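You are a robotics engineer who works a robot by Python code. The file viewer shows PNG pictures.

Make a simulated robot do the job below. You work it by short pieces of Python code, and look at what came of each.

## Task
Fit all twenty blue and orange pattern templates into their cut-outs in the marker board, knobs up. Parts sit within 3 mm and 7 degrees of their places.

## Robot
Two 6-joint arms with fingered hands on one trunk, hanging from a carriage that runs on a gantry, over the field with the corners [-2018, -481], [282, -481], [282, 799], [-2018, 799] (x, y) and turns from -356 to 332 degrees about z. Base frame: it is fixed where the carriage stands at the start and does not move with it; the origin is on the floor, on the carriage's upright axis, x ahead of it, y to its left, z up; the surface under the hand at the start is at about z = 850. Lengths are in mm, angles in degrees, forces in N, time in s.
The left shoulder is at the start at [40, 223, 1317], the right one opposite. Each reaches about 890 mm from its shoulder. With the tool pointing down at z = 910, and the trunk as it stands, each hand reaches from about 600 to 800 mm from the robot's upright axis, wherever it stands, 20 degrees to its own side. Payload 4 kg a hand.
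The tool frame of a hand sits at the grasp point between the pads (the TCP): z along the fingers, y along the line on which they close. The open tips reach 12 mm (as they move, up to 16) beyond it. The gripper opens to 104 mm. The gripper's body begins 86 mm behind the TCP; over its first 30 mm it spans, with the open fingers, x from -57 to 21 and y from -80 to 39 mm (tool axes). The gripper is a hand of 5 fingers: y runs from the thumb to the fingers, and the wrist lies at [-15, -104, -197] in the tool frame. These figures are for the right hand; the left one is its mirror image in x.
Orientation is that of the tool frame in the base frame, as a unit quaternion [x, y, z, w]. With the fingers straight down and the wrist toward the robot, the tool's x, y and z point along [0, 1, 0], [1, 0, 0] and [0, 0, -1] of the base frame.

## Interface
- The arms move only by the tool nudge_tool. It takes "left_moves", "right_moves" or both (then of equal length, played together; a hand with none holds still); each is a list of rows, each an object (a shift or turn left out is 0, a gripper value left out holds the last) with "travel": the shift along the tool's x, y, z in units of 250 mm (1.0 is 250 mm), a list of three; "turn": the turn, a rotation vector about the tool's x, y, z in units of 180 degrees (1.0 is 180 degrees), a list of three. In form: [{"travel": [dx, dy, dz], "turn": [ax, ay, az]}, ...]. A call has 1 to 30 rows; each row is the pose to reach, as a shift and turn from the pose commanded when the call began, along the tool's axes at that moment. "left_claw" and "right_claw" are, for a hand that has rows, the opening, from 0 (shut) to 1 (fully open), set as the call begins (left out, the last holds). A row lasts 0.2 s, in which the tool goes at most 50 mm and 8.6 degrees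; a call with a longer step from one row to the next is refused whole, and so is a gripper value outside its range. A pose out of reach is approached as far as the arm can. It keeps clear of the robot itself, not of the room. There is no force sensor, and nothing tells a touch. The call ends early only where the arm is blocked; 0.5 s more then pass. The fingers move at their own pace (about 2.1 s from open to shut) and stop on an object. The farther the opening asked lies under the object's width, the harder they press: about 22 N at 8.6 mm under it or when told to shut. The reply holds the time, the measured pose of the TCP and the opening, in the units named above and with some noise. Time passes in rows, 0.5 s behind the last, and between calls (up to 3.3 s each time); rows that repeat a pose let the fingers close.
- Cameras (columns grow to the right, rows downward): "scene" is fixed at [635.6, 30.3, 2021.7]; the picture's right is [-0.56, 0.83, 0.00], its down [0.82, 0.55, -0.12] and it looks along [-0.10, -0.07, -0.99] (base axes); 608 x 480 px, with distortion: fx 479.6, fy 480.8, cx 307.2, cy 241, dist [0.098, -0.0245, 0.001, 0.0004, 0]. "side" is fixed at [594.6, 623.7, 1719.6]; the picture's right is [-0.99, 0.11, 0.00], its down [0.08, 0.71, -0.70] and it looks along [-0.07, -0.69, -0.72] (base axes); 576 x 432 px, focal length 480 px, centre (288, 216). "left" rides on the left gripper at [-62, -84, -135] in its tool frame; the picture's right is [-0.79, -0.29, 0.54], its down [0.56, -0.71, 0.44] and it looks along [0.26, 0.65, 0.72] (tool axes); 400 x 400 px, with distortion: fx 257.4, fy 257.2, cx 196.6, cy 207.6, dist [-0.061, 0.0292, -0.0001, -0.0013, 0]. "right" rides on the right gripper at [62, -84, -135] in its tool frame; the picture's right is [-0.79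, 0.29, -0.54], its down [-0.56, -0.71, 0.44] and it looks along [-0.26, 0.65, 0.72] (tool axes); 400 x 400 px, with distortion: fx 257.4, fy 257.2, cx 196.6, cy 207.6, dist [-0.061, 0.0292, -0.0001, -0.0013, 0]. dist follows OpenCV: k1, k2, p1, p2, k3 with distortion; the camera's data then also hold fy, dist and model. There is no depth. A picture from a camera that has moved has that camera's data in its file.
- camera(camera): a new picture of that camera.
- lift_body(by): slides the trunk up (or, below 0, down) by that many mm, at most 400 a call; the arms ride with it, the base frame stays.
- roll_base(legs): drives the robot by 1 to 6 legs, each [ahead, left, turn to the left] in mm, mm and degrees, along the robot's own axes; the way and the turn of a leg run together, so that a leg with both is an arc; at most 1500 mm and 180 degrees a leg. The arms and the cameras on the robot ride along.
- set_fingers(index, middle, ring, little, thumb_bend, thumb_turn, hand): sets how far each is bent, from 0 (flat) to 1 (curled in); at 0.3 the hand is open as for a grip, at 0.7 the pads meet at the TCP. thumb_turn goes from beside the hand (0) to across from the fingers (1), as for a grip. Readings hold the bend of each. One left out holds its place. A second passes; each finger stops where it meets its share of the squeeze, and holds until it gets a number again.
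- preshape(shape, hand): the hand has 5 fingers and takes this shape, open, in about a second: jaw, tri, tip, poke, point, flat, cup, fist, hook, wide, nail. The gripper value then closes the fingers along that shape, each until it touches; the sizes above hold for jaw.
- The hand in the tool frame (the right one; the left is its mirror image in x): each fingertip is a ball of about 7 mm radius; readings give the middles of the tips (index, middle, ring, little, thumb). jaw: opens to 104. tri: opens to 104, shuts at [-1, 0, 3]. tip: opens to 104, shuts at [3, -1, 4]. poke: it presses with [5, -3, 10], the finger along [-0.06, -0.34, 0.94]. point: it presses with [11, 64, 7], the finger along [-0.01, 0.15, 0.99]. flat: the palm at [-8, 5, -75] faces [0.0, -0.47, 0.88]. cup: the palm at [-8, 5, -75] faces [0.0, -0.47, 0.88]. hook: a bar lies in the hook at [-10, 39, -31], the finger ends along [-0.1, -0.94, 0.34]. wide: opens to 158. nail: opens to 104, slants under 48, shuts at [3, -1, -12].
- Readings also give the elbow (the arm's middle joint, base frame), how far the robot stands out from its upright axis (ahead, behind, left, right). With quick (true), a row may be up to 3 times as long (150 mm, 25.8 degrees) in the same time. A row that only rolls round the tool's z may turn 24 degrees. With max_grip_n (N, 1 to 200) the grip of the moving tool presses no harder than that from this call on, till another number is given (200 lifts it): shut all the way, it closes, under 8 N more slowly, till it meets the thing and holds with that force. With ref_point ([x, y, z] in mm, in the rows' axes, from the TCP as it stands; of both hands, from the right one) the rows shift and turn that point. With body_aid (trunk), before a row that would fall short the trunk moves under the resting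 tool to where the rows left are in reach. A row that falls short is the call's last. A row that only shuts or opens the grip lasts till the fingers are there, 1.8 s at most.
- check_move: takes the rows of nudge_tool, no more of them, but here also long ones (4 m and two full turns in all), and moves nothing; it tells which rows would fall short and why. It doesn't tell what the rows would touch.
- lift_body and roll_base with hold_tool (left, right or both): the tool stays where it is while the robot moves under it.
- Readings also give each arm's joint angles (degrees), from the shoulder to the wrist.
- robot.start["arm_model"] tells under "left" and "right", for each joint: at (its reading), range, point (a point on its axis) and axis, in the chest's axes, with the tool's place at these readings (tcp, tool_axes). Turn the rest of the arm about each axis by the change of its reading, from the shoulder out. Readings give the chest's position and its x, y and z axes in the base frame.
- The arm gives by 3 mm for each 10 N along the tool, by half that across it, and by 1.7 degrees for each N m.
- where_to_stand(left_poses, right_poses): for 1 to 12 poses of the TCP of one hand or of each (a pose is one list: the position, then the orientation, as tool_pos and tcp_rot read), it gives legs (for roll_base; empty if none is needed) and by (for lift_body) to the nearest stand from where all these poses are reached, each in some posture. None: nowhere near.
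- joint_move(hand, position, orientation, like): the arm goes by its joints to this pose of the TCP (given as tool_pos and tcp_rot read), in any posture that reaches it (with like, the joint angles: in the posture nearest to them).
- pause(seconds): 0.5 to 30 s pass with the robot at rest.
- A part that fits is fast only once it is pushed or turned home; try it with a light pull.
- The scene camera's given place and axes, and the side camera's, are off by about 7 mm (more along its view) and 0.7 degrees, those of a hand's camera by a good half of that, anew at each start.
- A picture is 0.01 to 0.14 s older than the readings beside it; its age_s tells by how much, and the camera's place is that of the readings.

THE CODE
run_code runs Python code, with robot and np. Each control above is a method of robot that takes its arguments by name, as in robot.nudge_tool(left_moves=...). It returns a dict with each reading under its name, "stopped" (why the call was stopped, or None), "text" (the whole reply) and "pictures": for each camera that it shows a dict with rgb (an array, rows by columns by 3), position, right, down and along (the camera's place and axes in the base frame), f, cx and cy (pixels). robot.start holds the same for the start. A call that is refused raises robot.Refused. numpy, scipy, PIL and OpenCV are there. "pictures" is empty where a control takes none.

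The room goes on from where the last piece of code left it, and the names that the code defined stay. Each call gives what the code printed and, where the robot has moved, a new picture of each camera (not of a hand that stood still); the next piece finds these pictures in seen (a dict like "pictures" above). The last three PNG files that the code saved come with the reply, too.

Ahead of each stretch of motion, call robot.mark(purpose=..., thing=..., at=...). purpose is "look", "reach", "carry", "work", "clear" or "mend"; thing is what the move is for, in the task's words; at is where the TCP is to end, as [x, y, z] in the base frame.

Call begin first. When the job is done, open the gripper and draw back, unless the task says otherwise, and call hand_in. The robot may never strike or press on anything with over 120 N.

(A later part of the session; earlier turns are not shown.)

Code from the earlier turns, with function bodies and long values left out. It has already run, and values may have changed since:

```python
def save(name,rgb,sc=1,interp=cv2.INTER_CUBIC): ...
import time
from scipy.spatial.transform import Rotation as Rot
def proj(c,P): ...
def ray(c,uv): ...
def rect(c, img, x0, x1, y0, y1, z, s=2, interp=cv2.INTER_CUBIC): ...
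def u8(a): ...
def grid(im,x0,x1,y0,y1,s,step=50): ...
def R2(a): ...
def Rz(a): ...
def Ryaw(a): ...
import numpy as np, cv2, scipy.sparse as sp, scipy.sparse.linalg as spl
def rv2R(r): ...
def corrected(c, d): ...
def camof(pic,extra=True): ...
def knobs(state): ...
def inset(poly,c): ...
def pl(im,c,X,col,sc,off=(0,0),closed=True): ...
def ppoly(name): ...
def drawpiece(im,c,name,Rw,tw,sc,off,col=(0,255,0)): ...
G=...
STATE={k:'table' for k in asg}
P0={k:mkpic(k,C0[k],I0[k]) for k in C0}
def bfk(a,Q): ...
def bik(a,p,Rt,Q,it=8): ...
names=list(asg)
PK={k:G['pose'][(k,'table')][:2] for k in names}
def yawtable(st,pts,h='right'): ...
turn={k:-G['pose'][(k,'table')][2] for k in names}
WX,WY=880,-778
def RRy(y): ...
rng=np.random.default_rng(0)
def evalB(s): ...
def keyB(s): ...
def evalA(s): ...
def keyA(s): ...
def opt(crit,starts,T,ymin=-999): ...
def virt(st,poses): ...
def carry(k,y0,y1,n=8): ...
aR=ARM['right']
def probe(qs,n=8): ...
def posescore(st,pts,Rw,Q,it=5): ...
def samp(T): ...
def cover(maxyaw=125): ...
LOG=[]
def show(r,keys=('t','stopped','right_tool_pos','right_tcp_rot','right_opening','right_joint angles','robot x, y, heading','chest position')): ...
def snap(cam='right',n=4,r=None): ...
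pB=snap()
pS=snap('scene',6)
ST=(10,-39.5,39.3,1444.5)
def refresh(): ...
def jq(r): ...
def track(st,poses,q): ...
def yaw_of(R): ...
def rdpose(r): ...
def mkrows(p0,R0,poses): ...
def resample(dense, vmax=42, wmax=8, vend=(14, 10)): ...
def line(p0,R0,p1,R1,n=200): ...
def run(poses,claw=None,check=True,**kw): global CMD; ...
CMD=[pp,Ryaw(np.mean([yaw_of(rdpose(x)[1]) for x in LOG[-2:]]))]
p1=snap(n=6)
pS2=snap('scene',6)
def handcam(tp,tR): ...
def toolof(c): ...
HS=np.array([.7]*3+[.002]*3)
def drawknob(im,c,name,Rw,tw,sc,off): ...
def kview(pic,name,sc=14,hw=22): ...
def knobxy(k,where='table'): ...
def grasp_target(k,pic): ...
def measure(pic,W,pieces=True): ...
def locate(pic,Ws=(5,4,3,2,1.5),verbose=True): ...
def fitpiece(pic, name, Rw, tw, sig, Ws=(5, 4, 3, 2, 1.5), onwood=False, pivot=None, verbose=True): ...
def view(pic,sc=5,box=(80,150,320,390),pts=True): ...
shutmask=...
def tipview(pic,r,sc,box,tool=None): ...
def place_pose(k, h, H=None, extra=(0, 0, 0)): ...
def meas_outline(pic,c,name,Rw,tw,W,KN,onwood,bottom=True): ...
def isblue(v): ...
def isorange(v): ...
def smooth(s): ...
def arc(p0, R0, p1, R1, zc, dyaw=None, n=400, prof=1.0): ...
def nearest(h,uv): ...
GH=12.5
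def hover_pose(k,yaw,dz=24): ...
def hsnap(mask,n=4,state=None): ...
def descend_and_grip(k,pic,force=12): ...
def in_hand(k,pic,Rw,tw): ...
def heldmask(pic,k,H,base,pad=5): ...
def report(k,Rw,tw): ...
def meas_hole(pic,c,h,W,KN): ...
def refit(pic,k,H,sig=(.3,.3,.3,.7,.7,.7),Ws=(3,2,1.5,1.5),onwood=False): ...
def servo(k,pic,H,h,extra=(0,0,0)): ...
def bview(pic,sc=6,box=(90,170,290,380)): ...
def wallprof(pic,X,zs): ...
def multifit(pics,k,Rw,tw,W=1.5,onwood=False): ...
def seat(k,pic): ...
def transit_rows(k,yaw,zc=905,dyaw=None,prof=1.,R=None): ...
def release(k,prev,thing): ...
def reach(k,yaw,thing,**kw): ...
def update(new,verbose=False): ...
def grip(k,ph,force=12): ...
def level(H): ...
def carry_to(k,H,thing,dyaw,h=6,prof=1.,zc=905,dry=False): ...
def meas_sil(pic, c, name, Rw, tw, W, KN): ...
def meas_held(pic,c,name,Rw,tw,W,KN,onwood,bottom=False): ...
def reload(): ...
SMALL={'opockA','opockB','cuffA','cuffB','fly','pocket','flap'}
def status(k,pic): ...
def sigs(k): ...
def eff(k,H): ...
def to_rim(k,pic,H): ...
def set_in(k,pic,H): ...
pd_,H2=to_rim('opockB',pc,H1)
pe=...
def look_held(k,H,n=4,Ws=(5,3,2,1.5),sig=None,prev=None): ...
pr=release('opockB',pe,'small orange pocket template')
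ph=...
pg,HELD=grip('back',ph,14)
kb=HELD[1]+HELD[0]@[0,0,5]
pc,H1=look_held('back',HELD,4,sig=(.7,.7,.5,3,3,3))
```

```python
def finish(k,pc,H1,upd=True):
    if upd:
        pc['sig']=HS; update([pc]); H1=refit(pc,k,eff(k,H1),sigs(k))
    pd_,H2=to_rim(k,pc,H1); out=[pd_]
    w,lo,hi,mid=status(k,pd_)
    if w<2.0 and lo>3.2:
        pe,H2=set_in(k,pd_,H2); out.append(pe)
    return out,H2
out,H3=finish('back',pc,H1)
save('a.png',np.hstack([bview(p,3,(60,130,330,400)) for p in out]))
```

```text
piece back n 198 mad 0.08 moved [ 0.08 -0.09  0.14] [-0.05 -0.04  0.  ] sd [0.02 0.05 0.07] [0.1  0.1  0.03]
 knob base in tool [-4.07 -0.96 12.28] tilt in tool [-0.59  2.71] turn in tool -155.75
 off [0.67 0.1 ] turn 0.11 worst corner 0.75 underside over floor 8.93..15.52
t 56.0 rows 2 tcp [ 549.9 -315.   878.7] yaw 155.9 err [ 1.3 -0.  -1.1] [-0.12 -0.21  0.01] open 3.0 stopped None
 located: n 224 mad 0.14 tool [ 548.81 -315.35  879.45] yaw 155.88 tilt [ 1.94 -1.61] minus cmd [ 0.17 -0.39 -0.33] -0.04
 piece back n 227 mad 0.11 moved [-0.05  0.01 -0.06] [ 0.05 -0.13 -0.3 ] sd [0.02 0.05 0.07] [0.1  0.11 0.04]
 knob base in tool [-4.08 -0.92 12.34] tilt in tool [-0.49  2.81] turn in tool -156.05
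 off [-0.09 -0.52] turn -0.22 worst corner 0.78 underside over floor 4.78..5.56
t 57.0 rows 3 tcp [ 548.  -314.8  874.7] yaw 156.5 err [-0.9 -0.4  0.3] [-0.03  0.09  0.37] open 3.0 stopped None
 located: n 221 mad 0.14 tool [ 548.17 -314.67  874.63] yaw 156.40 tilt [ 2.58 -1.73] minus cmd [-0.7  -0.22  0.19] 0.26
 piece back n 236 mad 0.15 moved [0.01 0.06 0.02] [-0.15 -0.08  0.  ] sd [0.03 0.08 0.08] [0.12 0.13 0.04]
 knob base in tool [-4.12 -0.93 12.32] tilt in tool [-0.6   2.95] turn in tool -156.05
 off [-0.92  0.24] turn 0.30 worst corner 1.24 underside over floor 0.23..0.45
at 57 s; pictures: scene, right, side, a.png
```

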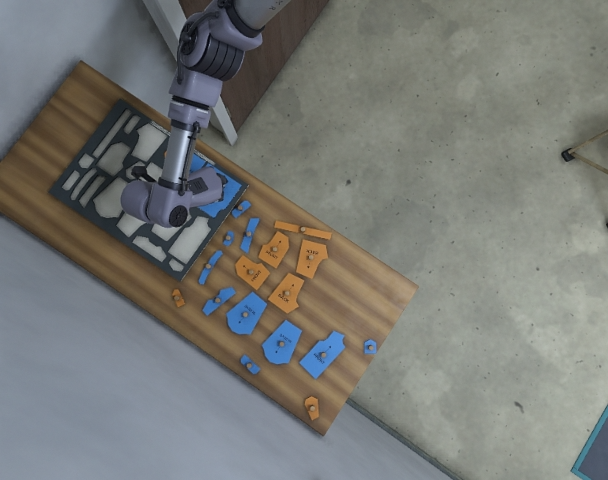

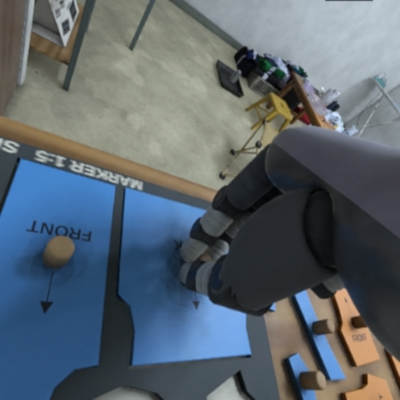

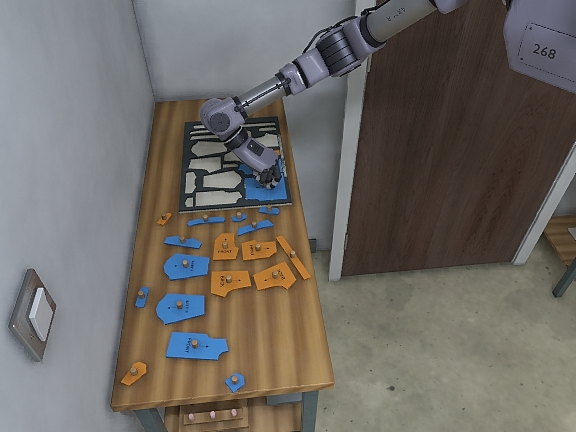

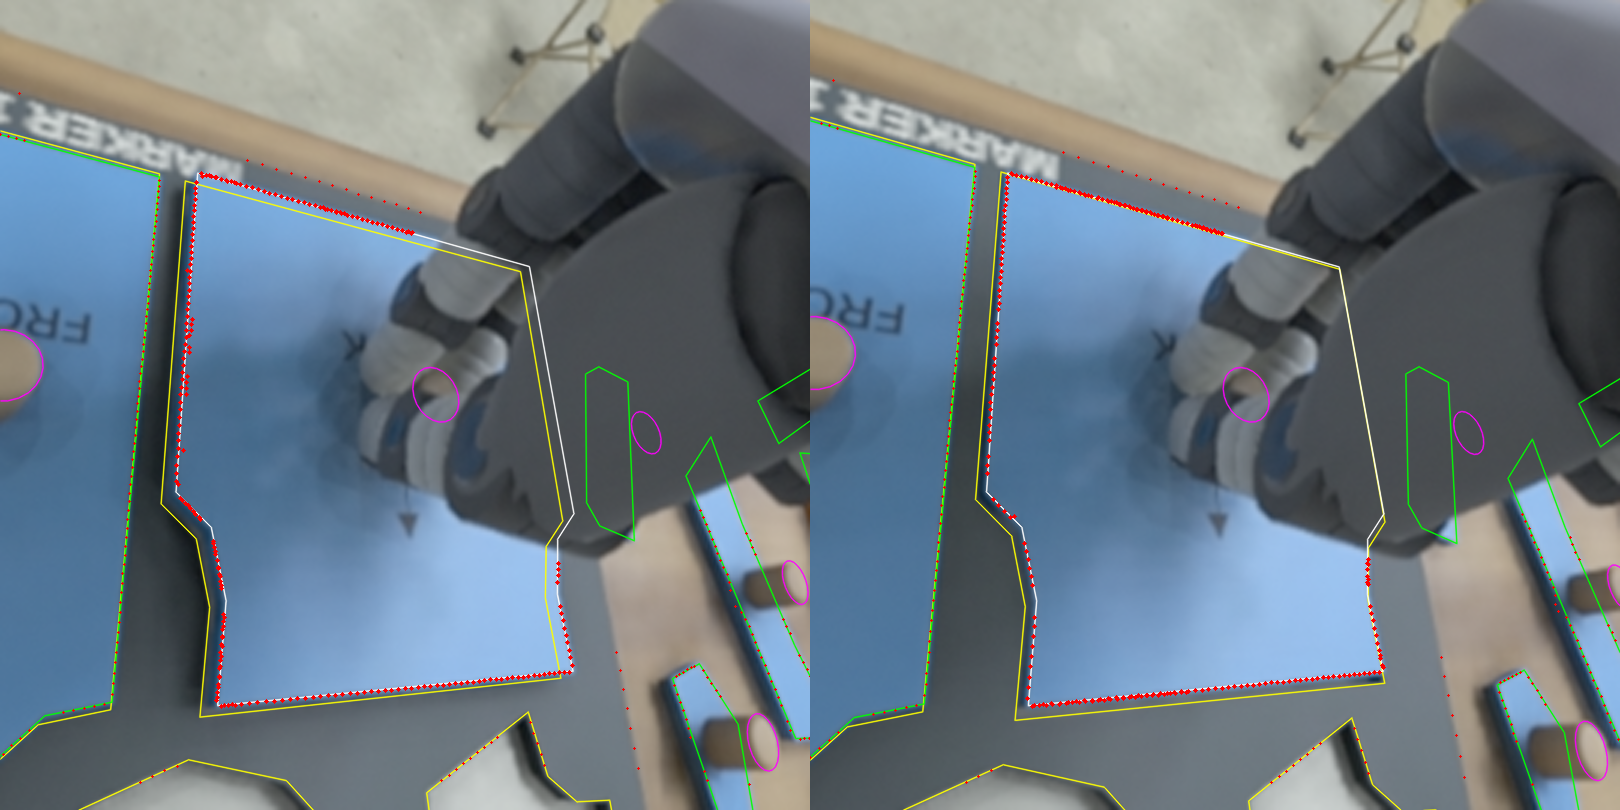

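```python
pr=release('back',out[-1],'blue BACK template'); update([pr])
for h in('sleeve1','sleeve2','cuff1','cuff2','band','flap','collar','stand','yoke','pocket','fly'):
    p=G['H'][h]-G['cen'][h]; print(h,G['cen'][h].round(1),(p if h not in('sleeve1','cuff1') else -p).round(1).tolist())
ims=[]
for k in('sleeveA','sleeveB'):
    P=G['pose'][(k,'table')]; s=6; xs=np.arange(60,-60,-1/s); ys=np.arange(45,-45,-1/s); X,Y=np.meshgrid(xs,ys,indexing='ij'); W=np.stack([X,Y],-1)@R2(P[2]+(180 if k=='sleeveB' else 0)).T+P[:2]
    uv=proj(camof(pB),np.dstack([W,np.full(X.shape,G['zt']+5)])).astype(np.float32); im=u8(cv2.remap(pB['img'],uv[...,0],uv[...,1],cv2.INTER_CUBIC)).copy()
    q=ppoly('sleeveA'); cv2.polylines(im,[np.round(np.c_[(45-q[:,1])*s,(60-q[:,0])*s]).astype(np.int32)],True,(0,255,0)); ims.append(im)
save('a.png',np.hstack(ims))
```

```text
t 58.7 rows 1 tcp [ 548.3 -314.5  875.2] yaw 156.5 err [-0.6 -0.1  0.8] [-0.03  0.09  0.37] open 32.5 stopped None
 located: n 215 mad 0.13 tool [ 548.41 -314.44  874.96] yaw 156.38 tilt [ 2.54 -1.69] minus cmd [-0.46  0.    0.52] 0.24
 piece back n 189 mad 0.12 moved [ 0.47  0.61 -0.02] [-0.05 -0.06  0.04] sd [0.03 0.1  0.1 ] [0.15 0.16 0.04]
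 off [-0.43  0.83] turn 0.34 worst corner 1.33 underside over floor -0.12..0.07
sleeve1 [ 663.9 -354.9] [[30.0, -39.0], [36.0, -28.9], [46.8, -17.7], [51.7, -0.1], [46.8, 17.1], [35.7, 29.4], [30.2, 39.3], [-51.4, 23.8], [-51.4, -24.0]]
sleeve2 [ 701.6 -499. ] [[-51.4, 23.7], [-51.3, -23.9], [30.3, -39.1], [36.3, -28.5], [47.1, -16.6], [51.6, 0.1], [46.5, 18.0], [35.7, 29.2], [29.8, 39.1]]
cuff1 [ 722.3 -606.9] [[21.0, -10.8], [26.4, -3.3], [26.0, 10.5], [-26.4, 10.1], [-26.2, -4.0], [-21.2, -10.9]]
cuff2 [ 526.3 -572.7] [[-26.1, 10.1], [-26.0, -4.5], [-20.5, -10.9], [20.3, -10.6], [25.9, -4.9], [26.2, 10.3]]
band [ 571.1 -597.8] [[-71.0, 9.4], [-71.3, -9.7], [71.0, -9.3], [71.9, 9.6]]
flap [ 749.4 -278.9] [[-9.4, -18.7], [5.7, -18.9], [12.8, 0.4], [5.4, 18.8], [-9.4, 19.0]]
collar [ 713.4 -552.6] [[19.2, 9.7], [-17.9, 9.5], [-47.9, 13.1], [-38.5, -11.6], [38.8, -11.3], [48.0, 13.0]]
stand [ 712.2 -580.4] [[18.9, 7.5], [-19.9, 7.4], [-43.7, 10.4], [-47.8, 2.2], [-42.6, -5.7], [-18.9, -9.8], [19.6, -9.4], [42.8, -5.6], [48.1, 2.5], [43.8, 10.4]]
yoke [ 749.7 -354.8] [[-6.1, 45.1], [-17.5, 18.1], [-11.6, 10.0], [-11.7, -10.1], [-17.5, -18.2], [-6.1, -44.9], [12.7, -44.3], [12.7, 44.0]]
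pocket [ 664.1 -607.2] [[-15.8, -15.2], [12.0, -14.9], [19.6, -0.0], [11.9, 15.0], [-15.9, 15.0]]
fly [ 641.8 -413.8] [[-20.8, 9.8], [-23.4, 0.1], [-14.2, -10.1], [20.8, -10.4], [20.2, 9.7]]
at 59 s; pictures: scene, right, side, a.png
```

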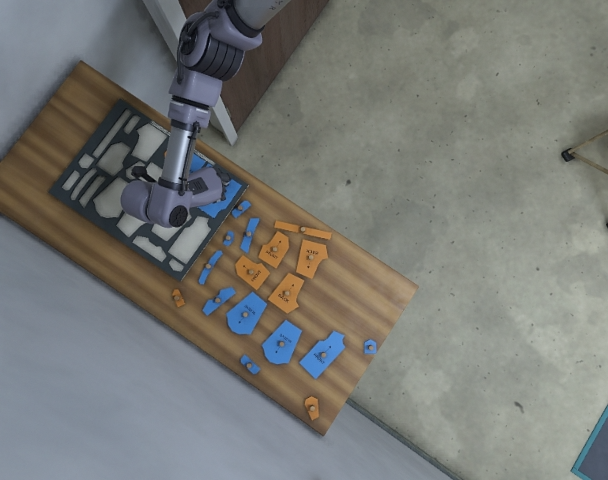

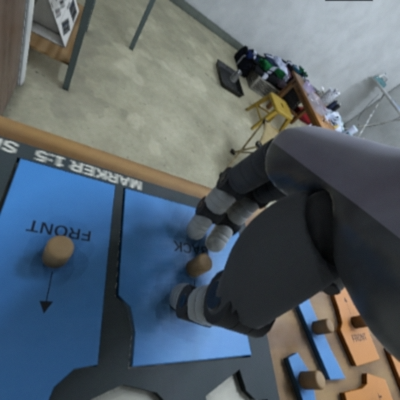

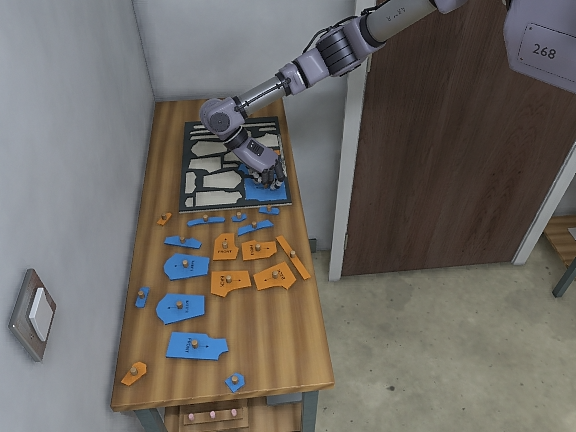

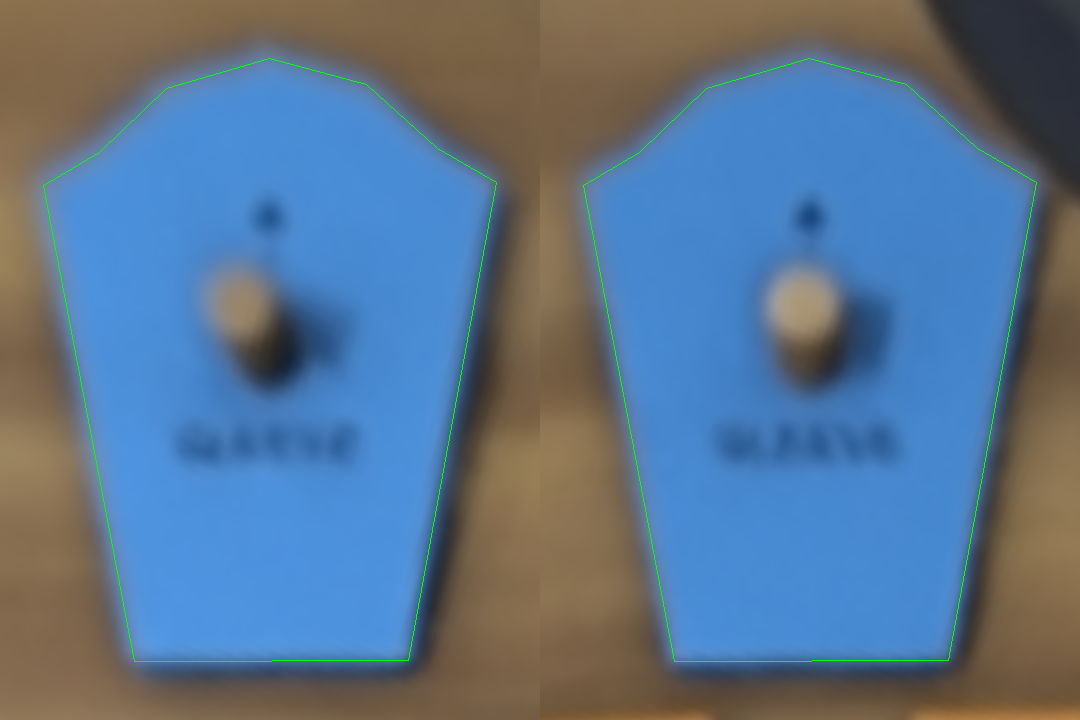

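```python
def toolview(pic,tp,tR,ztool,s=4,ext=(-90,110,-130,90)):
    xs=np.arange(ext[0],ext[1],1/s); ys=np.arange(ext[3],ext[2],-1/s); X,Y=np.meshgrid(xs,ys); W=np.stack([X,Y,np.full(X.shape,ztool)],-1)@tR.T+tp
    uv=proj(camof(pic),W).astype(np.float32); im=u8(255*(np.clip(cv2.remap(pic['img'],uv[...,0],uv[...,1],cv2.INTER_CUBIC),0,255)/255)**.7).copy()
    for x in range(-80,110,20):
        cv2.line(im,(int((x-ext[0])*s),0),(int((x-ext[0])*s),im.shape[0]),(255,255,0) if x==0 else (120,200,120),1); cv2.putText(im,str(x),(int((x-ext[0])*s),12),0,.4,(255,255,0))
    for y in range(-120,90,20):
        cv2.line(im,(0,int((ext[3]-y)*s)),(im.shape[1],int((ext[3]-y)*s)),(255,255,0) if y==0 else (120,200,120),1); cv2.putText(im,str(y),(0,int((ext[3]-y)*s)),0,.4,(255,255,0))
    return im
tp,tR=toolof(camof(p1))
save('a.png',np.hstack([toolview(pS2,tp,tR,-55),toolview(pS2,tp,tR,-135)]))
B=(840,930,-300,300); im=[grid(rect(camof(p),p['img'],*B,G['zt'],2.5),*B,2.5,20) for p in(P0['scene'],P0['side'],pB)]
save('b.png',np.vstack(im))
B=(820,930,350,950); save('c.png',grid(rect(camof(pS),pS['img'],*B,0,2.5),*B,2.5,20))
print(PK['cuffA'],PK['opockA'],PK['fly'])
c0=corrected(handcam(np.zeros(3),np.eye(3)),G['cam']['right'])
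for uv in((202.5,206),(225,179),(275,152),(230,168),(272,139)):
    d=ray(c0,np.array(uv,float)); print(uv,[(c0['position']+d*(x-c0['position'][0])/d[0]).round(0).tolist() for x in(12,17)])
```

```text
[840.6676696    1.45555276] [836.69969648 176.59264064] [ 809.46784267 -228.55299303]
(202.5, 206) [[12.0, 34.0, -5.0], [17.0, 23.0, -18.0]]
(225, 179) [[12.0, 47.0, -26.0], [17.0, 34.0, -36.0]]
(275, 152) [[12.0, 31.0, -72.0], [17.0, 20.0, -78.0]]
(230, 168) [[12.0, 57.0, -28.0], [17.0, 43.0, -38.0]]
(272, 139) [[12.0, 48.0, -68.0], [17.0, 35.0, -74.0]]
at 59 s; pictures: a.png, b.png, c.png
```

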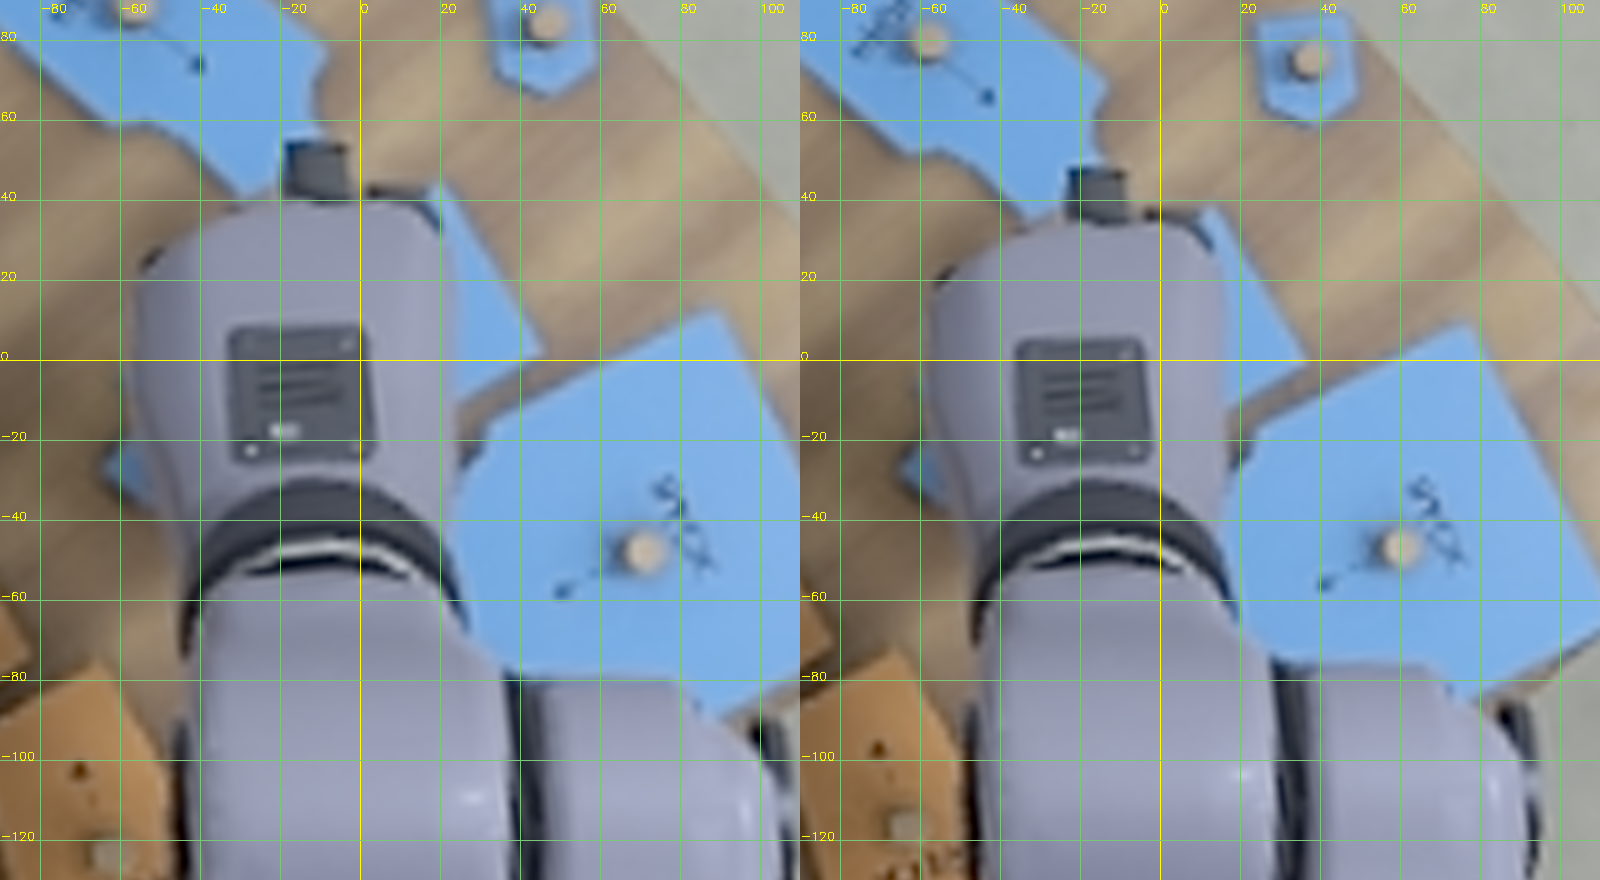

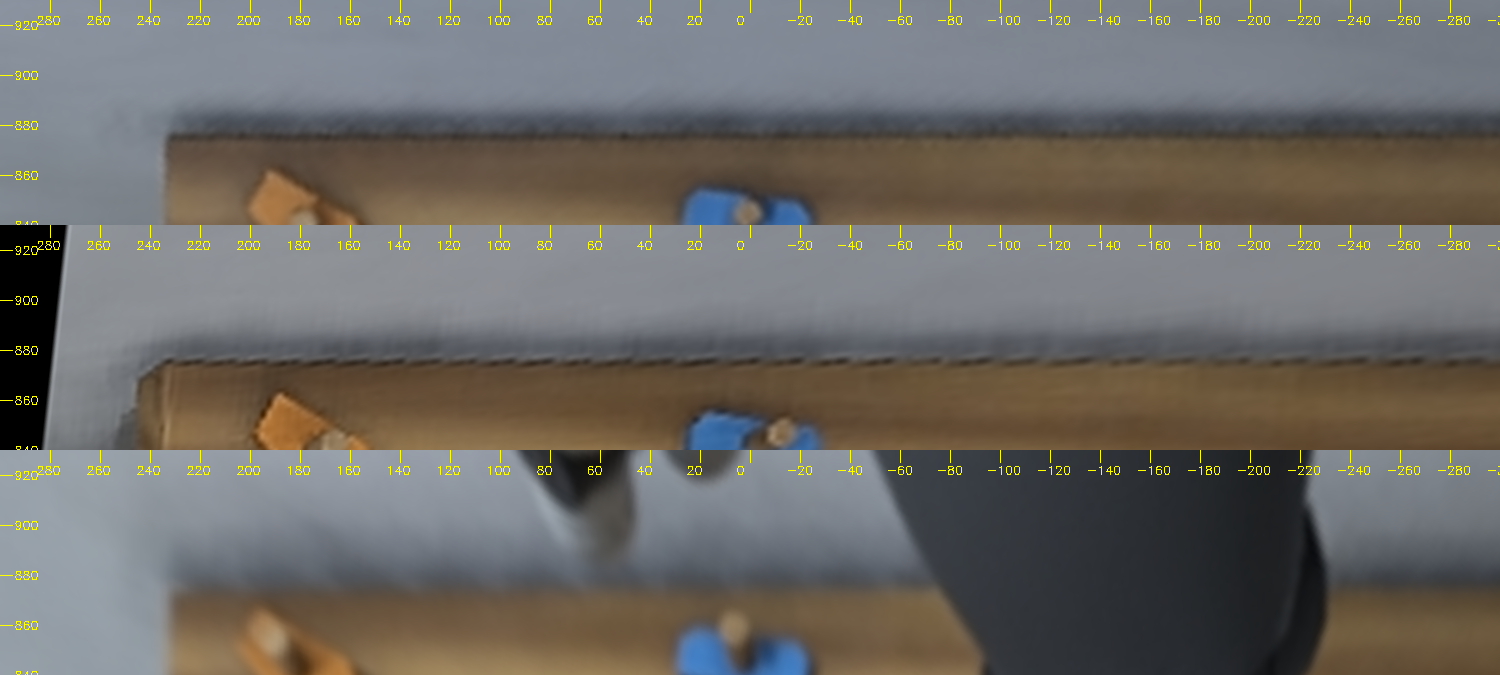

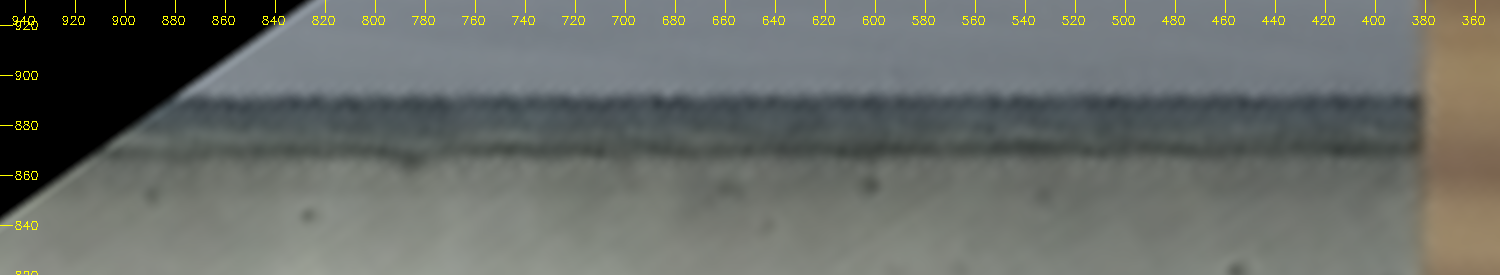

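```python
WX=880
ENV=np.array([[7.3,20.7,4,8],[-10.3,20.7,4,8],[10,36,-30,9.5],[-11,46,-30,9.5],[10,29,-72,13],[-15,29,-72,13],[-44,18,-75,14],[0,-23,2,10],[0,-45,-45,16],[62,-84,-140,24],[-12,-45,-125,40],[-15,-104,-197,50]],float)
TILT={'cuffA':11.,'opockA':9.}
def Rpick(k,y): return Rot.from_euler('y',-TILT.get(k,0),degrees=True).as_matrix()@RRy(y)
def posescore(st,pts,Rw,Q,it=5):
    a=aR; M=Rz(-st[2]); o=np.array([st[0],st[1],st[3]]); pc=(pts-o)@M.T
    Q,ok,P=bik(a,pc,M@Rw,Q,it); _,_,P,Ax=bfk(a,Q)
    mg=np.minimum(Q-a.rng[:,0],a.rng[:,1]-Q); mg[:,2]=np.minimum(mg[:,2],(Q[:,2]-20)/2); mg[:,4]=np.minimum(mg[:,4],(-Q[:,4]-12))
    mg[:,1]=np.minimum(mg[:,1],2*(Q[:,1]-np.interp(Q[:,0],[10,25,40,55],[-9,-12,-17,-23])))
    sc=np.where(ok,mg.min(1),-99)
    E=np.einsum('nij,kj->nki',Rw,ENV[:,:3])+pts[:,None]
    cl=np.minimum(WX-E[...,0]-ENV[:,3],E[...,1]-WY-ENV[:,3]).min(1)*2
    Pw=np.concatenate([P[:,2:5],(P[:,4]+80*Ax[:,4]*np.sign(((P[:,3]-P[:,4])*Ax[:,4]).sum(1))[:,None])[:,None]],1)@M+o
    ca=np.minimum(WX-Pw[...,0],Pw[...,1]-WY).min(1)-70
    d=np.hypot(np.maximum(Pw[...,0]-275,0),np.maximum(Pw[...,1]+605,0)).min(1)-85
    return np.minimum(np.minimum(sc,d),np.minimum(cl,ca)),Q
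ALT={'sleeveA2':('sleeveA','sleeve1'),'sleeveB2':('sleeveB','sleeve2'),'cuffA2':('cuffA','cuff2'),'cuffB2':('cuffB','cuff1')}
def job(k):
    if k in ALT: b,h=ALT[k]; return b,PK[b],G['cen'][h],(turn[b]+360)%360-180
    return k,PK[k],G['cen'][G['hole'][k]],turn[k]
KT3=np.array([-3.5,-.6,3.5])
def options(st,ks,thr=0,step=10):
    J=[job(k) for k in ks]; Y,sc,QQ=yawtable(st,[np.r_[j[1]-([25,0] if j[0] in TILT else [0,0]),868] for j in J]); c=[]
    for i,k in enumerate(ks):
        b,p0,p1,t0=J[i]
        for j,y in enumerate(Y):
            if not np.any(QQ[i,j]) or (sc[i,j]<-12 and b not in TILT): continue
            for t in(t0-360,t0,t0+360):
                for yy in((y,y+5) if b in TILT else (y,)):
                    if abs(t)<235 and abs(yy+t)<175 and (b not in TILT or -80<yy<-30): c.append((k,yy,t,QQ[i,j],p0,p1,Rpick(b,[yy])[0]))
    out={k:[] for k in ks}
    if not c: return out
    p0=np.array([np.r_[a[4],864.8] for a in c]); p1=np.array([np.r_[a[5],870.8] for a in c]); R0=np.array([a[6] for a in c]); T=np.array([a[2] for a in c]); Q=np.array([a[3] for a in c]); best=np.full(len(c),99.); Q0=None
    for s in np.r_[-1,np.linspace(0,1,14),2]:
        f=np.clip(s,0,1); R=Rot.from_euler('z',(T*f)[:,None],degrees=True).as_matrix()@R0
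        v,Q=posescore(st,p0+(p1-p0)*f+[0,0,36 if 0<=s<=1 else 0]-R@KT3,R,Q,8 if s<0 else 4); best=np.minimum(best,v)
        if Q0 is None: Q0=Q.copy()
    for a,v,q0,q in zip(c,best,Q0,Q):
        if v>=thr: out[a[0]].append((round(float(v),1),int(a[1]),round(float(a[1]+a[2]),1),q0,q))
    return out
left=[k for k in names if STATE[k]=='table']
o=options(ST,left+list(ALT),5)
for k in o: print(k,[a[:3] for a in o[k]])
t0=time.time(); GS2={}; ks2=['frontB','sleeveA','stand','collar','cuffB','pocket','cuffA','opockA','cuffA2','cuffB2','sleeveA2']
while time.time()-t0<95:
    s=(int(min(278,rng.uniform(110,310))),int(rng.uniform(-120,130)),int(rng.uniform(5,48)),int(rng.uniform(1310,1500)))
    o=options(s,ks2,0); GS2[s]={k:max([a[:3] for a in o[k]],default=(0,0,0)) for k in ks2}
print(len(GS2))
for k in ks2: print(k,sum(v[k][0]>6 for v in GS2.values()),[(s,GS2[s][k]) for s in sorted(GS2,key=lambda s:-GS2[s][k][0])[:2]])
```

```text
opockA []
cuffA []
fly [(6.9, -10, -70.4), (8.1, 0, -60.4), (8.1, 10, -50.4), (6.0, 20, -40.4)]
frontB [(5.4, 30, 40.0), (5.9, 40, 50.0)]
sleeveA [(5.7, 10, 9.7)]
sleeveB [(10.1, 60, -114.6), (6.3, 70, -104.6)]
yoke [(9.5, 10, -62.8), (12.9, 20, -52.8), (15.3, 30, -42.8), (17.0, 40, -32.8), (14.5, 50, -22.8), (9.3, 60, -12.8)]
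stand []
pocket []
obackA [(5.7, 30, -148.3), (9.5, 40, -138.3), (13.2, 50, -128.3), (16.6, 60, -118.3), (19.7, 70, -108.3), (20.6, 80, -98.3), (14.8, 90, -88.3), (8.8, 100, -78.3)]
ofrontA [(9.5, -20, -106.5), (14.3, -10, -96.5), (17.6, 0, -86.5), (19.8, 10, -76.5), (21.3, 20, -66.5), (20.5, 30, -56.5), (16.3, 40, -46.5), (11.9, 50, -36.5)]
flap [(5.4, 30, -72.6), (10.4, 40, -62.6), (13.9, 50, -52.6), (16.5, 60, -42.6), (18.4, 70, -32.6), (19.8, 80, -22.6), (20.7, 90, -12.6), (21.3, 100, -2.6), (20.3, 110, 7.4), (17.2, 120, 17.4), (13.9, 130, 27.4), (10.3, 140, 37.4), (6.1, 150, 47.4)]
collar [(5.9, -20, -35.8), (6.1, -10, -25.8)]
ofrontB [(10.7, 50, -132.1), (15.3, 60, -122.1), (18.9, 70, -112.1), (21.9, 80, -102.1), (21.1, 90, -92.1), (17.2, 100, -82.1), (13.4, 110, -72.1), (8.7, 120, -62.1)]
obackB [(5.4, -60, -79.7), (5.1, -50, -69.7), (5.4, -40, -59.7), (6.6, -30, -49.7), (8.6, -20, -39.7), (11.5, -10, -29.7), (15.4, 0, -19.7), (14.5, 10, -9.7), (10.2, 20, 0.3), (7.2, 30, 10.3), (6.6, 40, 20.3), (8.3, 50, 30.3)]
band [(8.1, -10, -121.5), (14.0, 0, -111.5), (17.7, 10, -101.5), (13.5, 20, -91.5), (7.6, 30, -81.5)]
cuffB []
sleeveA2 []
sleeveB2 [(6.7, -40, -34.6), (10.5, -30, -24.6), (9.5, -20, -14.6), (5.1, -10, -4.6), (6.8, 10, 15.4)]
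cuffA2 []
cuffB2 []
207
frontB 87 [((116, 46, 32, 1414), (27.5, 70, 80.0)), ((194, 3, 36, 1453), (26.9, 100, 110.0))]
sleeveA 66 [((191, -62, 29, 1378), (21.1, 100, 99.7)), ((162, -101, 32, 1451), (20.6, 70, 69.7))]
stand 123 [((136, 40, 17, 1326), (26.2, -30, -33.2)), ((136, 30, 22, 1361), (25.1, -40, -43.2))]
collar 107 [((118, 0, 22, 1397), (23.1, -10, -25.8)), ((125, 17, 18, 1395), (22.4, 0, -15.8))]
cuffB 43 [((278, -58, 18, 1487), (20.7, 120, 135.0)), ((151, -23, 21, 1380), (18.7, 120, 135.0))]
pocket 5 [((122, -21, 37, 1436), (14.1, 110, -103.7)), ((124, -43, 39, 1429), (12.2, 100, -113.7))]
cuffA 0 [((153, -106, 35, 1328), (0, 0, 0)), ((212, -76, 42, 1406), (0, 0, 0))]
opockA 0 [((153, -106, 35, 1328), (0, 0, 0)), ((212, -76, 42, 1406), (0, 0, 0))]
cuffA2 1 [((142, 96, 20, 1395), (9.5, -55, -136.8)), ((153, 128, 29, 1480), (6.0, -50, -131.8))]
cuffB2 65 [((278, -84, 7, 1494), (21.8, 90, -75.0)), ((225, -5, 8, 1408), (21.2, 90, -75.0))]
sleeveA2 90 [((221, 115, 30, 1471), (28.7, 80, -100.3)), ((217, 58, 33, 1497), (27.1, 90, -90.3))]
at 59 s; pictures: none, as the robot has not moved
```

```python
def opt2(groups,starts,T,sd=(20,25,3,14)):
    t0=time.time(); R={}; ks=[k for g in groups for k in g]
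    def ev(s):
        o=options(s,ks,-8); R[s]=[max([a[:3]+(k,) for k in g for a in o[k]],default=(-15,0,0,'')) for g in groups]
    def key(s): v=np.array([a[0] for a in R[s]]); return v.min()+.6*np.minimum(v,14).mean()
    for s in starts: ev(s)
    while time.time()-t0<T:
        b=sorted(R,key=key,reverse=True)[int(rng.integers(min(3,len(R))))]
        s=np.array(b)+rng.normal(size=4)*sd; s[0]=min(s[0],278); ev(tuple(int(a) for a in s))
    print(len(R))
    for s in sorted(R,key=key,reverse=True)[:3]: print(s,R[s])
opt2([['frontB'],['sleeveA','sleeveA2'],['stand'],['collar'],['cuffB','cuffB2'],['pocket'],['fly']],[(122,-21,37,1436),(142,96,20,1395),(130,30,30,1420),(140,0,33,1440)],45)
opt2([['cuffA2']],[(142,96,20,1395),(153,128,29,1480),(200,150,15,1420),(250,150,10,1420)],15)
opt2([['opockA']],[(278,150,0,1350),(278,100,10,1350),(278,50,15,1300),(278,120,-5,1400),(278,200,-10,1400),(278,0,20,1330),(278,100,20,1400)],25,(20,35,6,30))
```

```text
102
(107, -66, 37, 1440) [(19.3, 60, 70.0, 'frontB'), (11.5, 60, 59.7, 'sleeveA'), (23.0, -50, -53.2, 'stand'), (20.5, -40, -55.8, 'collar'), (11.1, 130, 145.0, 'cuffB'), (11.3, 100, -113.7, 'pocket'), (25.8, 0, -60.4, 'fly')]
(117, -38, 34, 1423) [(20.8, 70, 80.0, 'frontB'), (15.3, 100, -80.3, 'sleeveA2'), (22.4, -60, -63.2, 'stand'), (21.4, -40, -55.8, 'collar'), (9.0, 130, 145.0, 'cuffB'), (11.6, 110, -103.7, 'pocket'), (27.3, 0, -60.4, 'fly')]
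(116, -22, 31, 1422) [(19.7, 80, 90.0, 'frontB'), (13.4, 50, 49.7, 'sleeveA'), (22.2, -40, -43.2, 'stand'), (24.4, -30, -45.8, 'collar'), (8.3, 120, 135.0, 'cuffB'), (8.9, 110, -103.7, 'pocket'), (27.2, 10, -50.4, 'fly')]
59
(165, 180, 17, 1374) [(13.6, -60, -141.8, 'cuffA2')]
(134, 169, 20, 1366) [(12.8, -60, -141.8, 'cuffA2')]
(154, 181, 21, 1381) [(12.6, -60, -141.8, 'cuffA2')]
125
(278, 150, 0, 1350) [(-15, 0, 0, '')]
(278, 100, 10, 1350) [(-15, 0, 0, '')]
(278, 50, 15, 1300) [(-15, 0, 0, '')]
at 59 s; pictures: none, as the robot has not moved
```

```python
CAPS=[((7.3,21,4),(10,33,-8),8.5),((-10.3,21,4),(-11,38,-10),8.5),((0,-24,2),(0,-38,-14),10.5)]
def room(k,where,yaw):
    # free space between the open fingers and the other knobs
    c=knobxy(k) if where=='table' else G['cen'][G['hole'][k]]; z=G['zt']+G['th']+(0 if where=='table' else G['hf']); R=Ryaw(yaw); tp=np.r_[c,z+GH]-R@[-3.3,-.4,0]
    KN=knobs({a:b for a,b in STATE.items() if a!=k}); best=99
    for a,b,r in CAPS:
        for s in np.linspace(0,1,6):
            X=tp+R@(np.array(a)*(1-s)+np.array(b)*s); dh=np.maximum(np.linalg.norm(KN[:,:2]-X[:2],axis=1)-6,0); dz=np.maximum(X[2]-KN[:,2]-14,0); best=min(best,(np.hypot(dh,dz)-r).min())
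    return round(float(best),1)
def pretilt(k,H):
    L=level(H)
    if k in SMALL: return L
    T=rv2R(np.radians([2.5,.5,0])); pv=L[1]+L[0]@[0,0,13.5]; return [T@L[0],pv+T@(L[1]-pv)]
print(np.degrees(pretilt('back',H3)[0][:2,2]))
def start(k,yaw,thing,**kw):
    print('room',room(k,'table',yaw),room(k,'board',yaw+turn[k]))
    assert min(room(k,'table',yaw),room(k,'board',yaw+turn[k]))>2
    ph=reach(k,yaw,thing,**kw); update([ph]); return ph
def take(k,ph,thing,dyaw,force=12,**kw):
    pg,H=grip(k,ph,force); kb=H[1]+H[0]@np.r_[G['knob'][k],5]; take.pg=pg; take.H=H
    assert np.linalg.norm(kb-[-3.5,-.5,12.3])<2.2 and LOG[-1]['right_opening']>1.5
    H=pretilt(k,H); carry_to(k,H,thing,dyaw,**kw)
    return look_held(k,H,4,sig=(.5,.5,.3,.8,.8,3) if k in SMALL else (.6,.6,.4,2,2,3))
BOXS=(130,200,260,330); BOXL=(60,130,330,400)
def sheet(k,pics,name='a.png'):
    box=BOXS if k in SMALL else BOXL; sc=(6 if k in SMALL else 2.9)
    ims=[bview(p,sc,box) for p in pics]
    if len(ims)>2:
        if len(ims)%2: ims.append(0*ims[0])
        im=np.vstack([np.hstack(ims[i:i+2]) for i in range(0,len(ims),2)])
    else: im=np.hstack(ims)
    save(name,im)
k='flap'; thing='small blue flap template'
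ph=start(k,104,thing)
sheet(k,[ph])
```

```text
[-0.49983502  2.49917508]
room 3.7 32.6
path margin 13
t 61.2 rows 10 tcp [ 621.2 -213.1  891.2] yaw 104.3 err [-1.2 -0.  -1.3] [0.11 0.01 0.25] open 30.2 stopped None
 located: n 387 mad 0.22 tool [ 622.28 -211.42  891.88] yaw 104.14 tilt [ 0.05 -0.21] minus cmd [-0.1   1.64 -0.65] 0.14
at 61 s; pictures: scene, right, side, a.png
```

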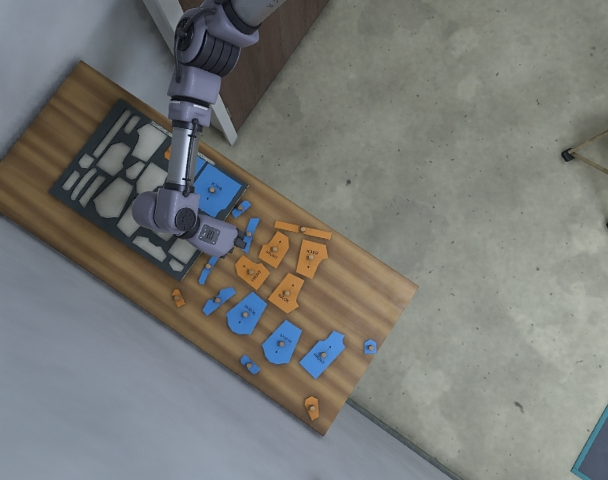

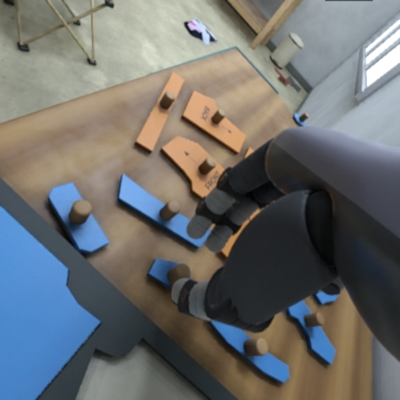

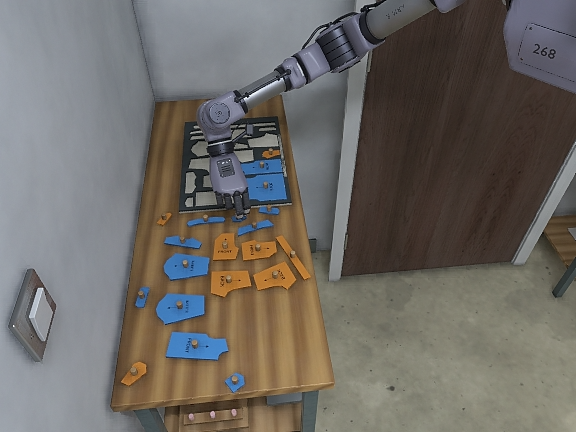

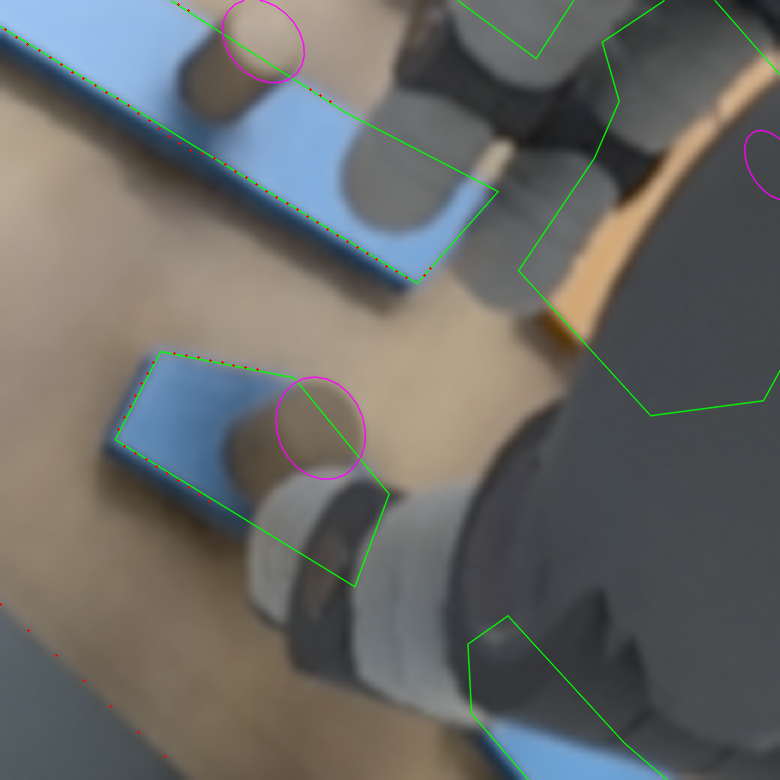

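```python
OPEN=.225; NARROW=[True]
def descend_and_grip(k,pic,force=12):
    tg=grasp_target(k,pic); print('correction',(tg-CMD[0]).round(2)); R=CMD[1]
    run([(tg+[0,0,11],R),(tg+[0,0,3],R),(tg,R)],check=False,claw=OPEN if NARROW[0] else None); NARROW[0]=False
    r=run([tuple(CMD)],claw=0,check=False,max_grip_n=force); print(np.array(r['right_fingertips'])[[0,1,4]].tolist())
    STATE[k]=None; return r
KT=np.array([-3.2,-.2])
pc,H1=take(k,ph,thing,turn[k])
sheet(k,[take.pg,pc])
```

```text
correction [ -0.61  -1.45 -23.43]
t 62.2 rows 3 tcp [ 621.4 -213.6  870.1] yaw 104.4 err [-0.4  0.9  1. ] [ 0.13 -0.1   0.36] open 24.0 stopped None
t 63.5 rows 1 tcp [ 621.4 -213.8  870.3] yaw 104.4 err [-0.4  0.7  1.2] [ 0.01 -0.11  0.36] open 3.4 stopped None
[[5.8, 5.9, 3.8], [-10.3, 8.8, 3.2], [-0.1, -12.1, 2.9]]
 located: n 365 mad 0.11 tool [ 620.95 -213.76  869.91] yaw 104.21 tilt [-0.06 -0.13] minus cmd [-0.82  0.74  0.8 ] 0.21
 piece flap n 17 mad 0.12 moved [ 0.28 -1.66 -0.01] [-0.02  0.    0.36] sd [0.21 0.41 0.25] [0.67 0.69 1.61]
 knob base in tool [-3.97 -1.34 13.95] tilt in tool [-0.1   0.12] turn in tool -1.18
rows 16 margins [24, 27, 27, 27, 28, 28, 29, 28, 25, 24, 23, 24, 26, 26, 25, 23] end [  0.  40.  66.  21. -39.  35.] yaw 1.2
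t 67.2 rows 16 tcp [ 751.  -276.1  887.3] yaw 1.3 err [ 0.3 -1.   1.1] [-0.24  0.08  0.11] open 3.4 stopped None
[[6.3, 4.0, 2.6], [-10.3, 8.8, 3.2], [-0.1, -9.6, 2.7]]
 located: n 342 mad 0.19 tool [ 750.7  -275.85  887.16] yaw 1.34 tilt [-0.01  0.26] minus cmd [-0.03 -0.8   0.96] 0.16
 piece flap n 18 mad 0.28 moved [ 1.09 -0.42  0.23] [ 0.1   0.05 -6.37] sd [0.33 0.19 0.28] [0.78 0.75 1.36]
 knob base in tool [-4.38 -0.28 13.72] tilt in tool [-0.11  0.07] turn in tool -7.55
 off [ 1.06 -1.28] turn -6.21 worst corner 3.48 underside over floor 11.52..11.63
at 67 s; pictures: scene, right, side, a.png
```

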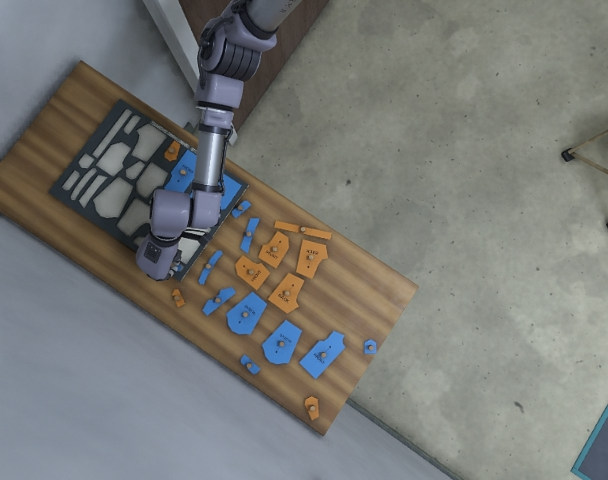

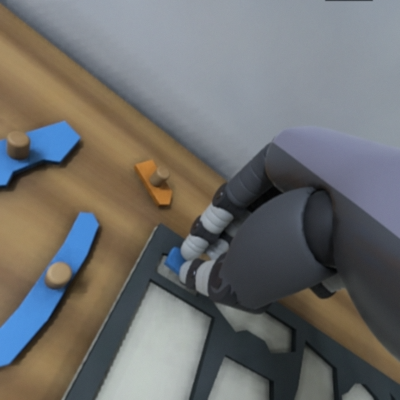

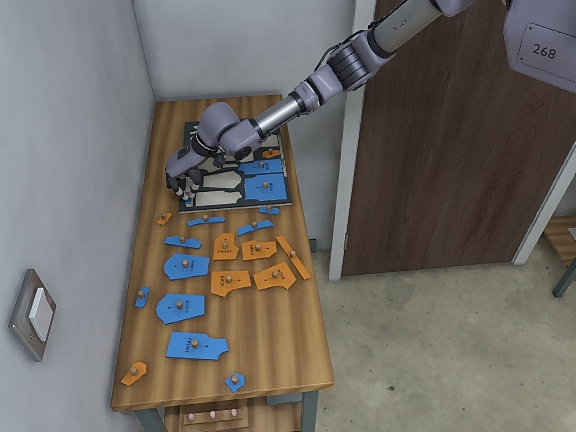

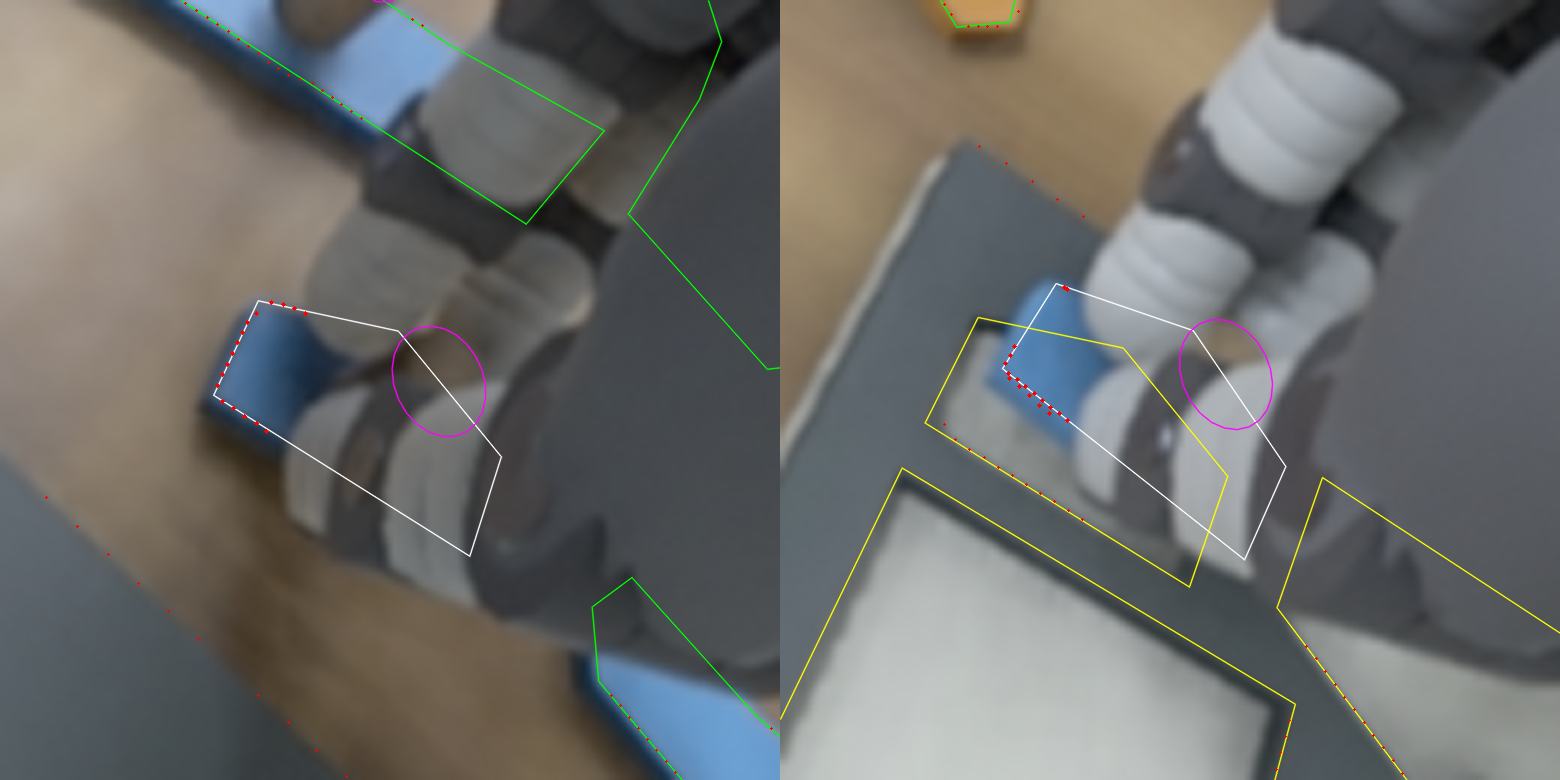

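```python
pc['sig']=HS; update([pc])
def Hfrom(k,ang,kb,tilt=(0,0)):
    a=np.radians(ang); R=rv2R(np.radians([tilt[1],-tilt[0],0]))@np.array([[np.sin(a),np.cos(a),0],[np.cos(a),-np.sin(a),0],[0,0,-1]])
    return [R,np.array(kb,float)-R@np.r_[G['knob'][k],G['th']]]
def both(pic,sc=14,box=(155,232,215,300)):
    k,Rw,tw,m=pic['held']; c=camof(pic); off=np.array(box[:2]); raw=u8(cv2.resize(255*(np.clip(pic['img'][box[1]:box[3],box[0]:box[2]],0,255)/255)**.7,None,fx=sc,fy=sc,interpolation=cv2.INTER_CUBIC))
    im=raw.copy(); p=ppoly(k); pl(im,c,np.c_[p,0*p[:,0]]@Rw.T+tw,(255,255,0),sc,off); drawpiece(im,c,k,Rw,tw,sc,off,(255,255,255))
    for u in (m['u']-off+.5)*sc-.5: cv2.circle(im,(int(round(u[0])),int(round(u[1]))),2,(255,0,0),-1)
    return np.hstack([raw,im])
H1=refit(pc,k,Hfrom(k,-7,(-4.1,-.8,13.9)),(.3,.3,.4,2,2,8),(3,2,1.5,1.5))
save('a.png',both(pc))
```

```text
piece flap n 17 mad 0.50 moved [ 0.2  -0.23  0.29] [-0.56  0.34 -2.92] sd [0.27 0.19 0.34] [1.91 1.71 1.67]
 knob base in tool [-4.42 -0.67 13.61] tilt in tool [0.54 0.38] turn in tool -9.92
 off [ 0.57 -1.32] turn -8.60 worst corner 3.84 underside over floor 11.51..12.07
at 67 s; pictures: a.png
```

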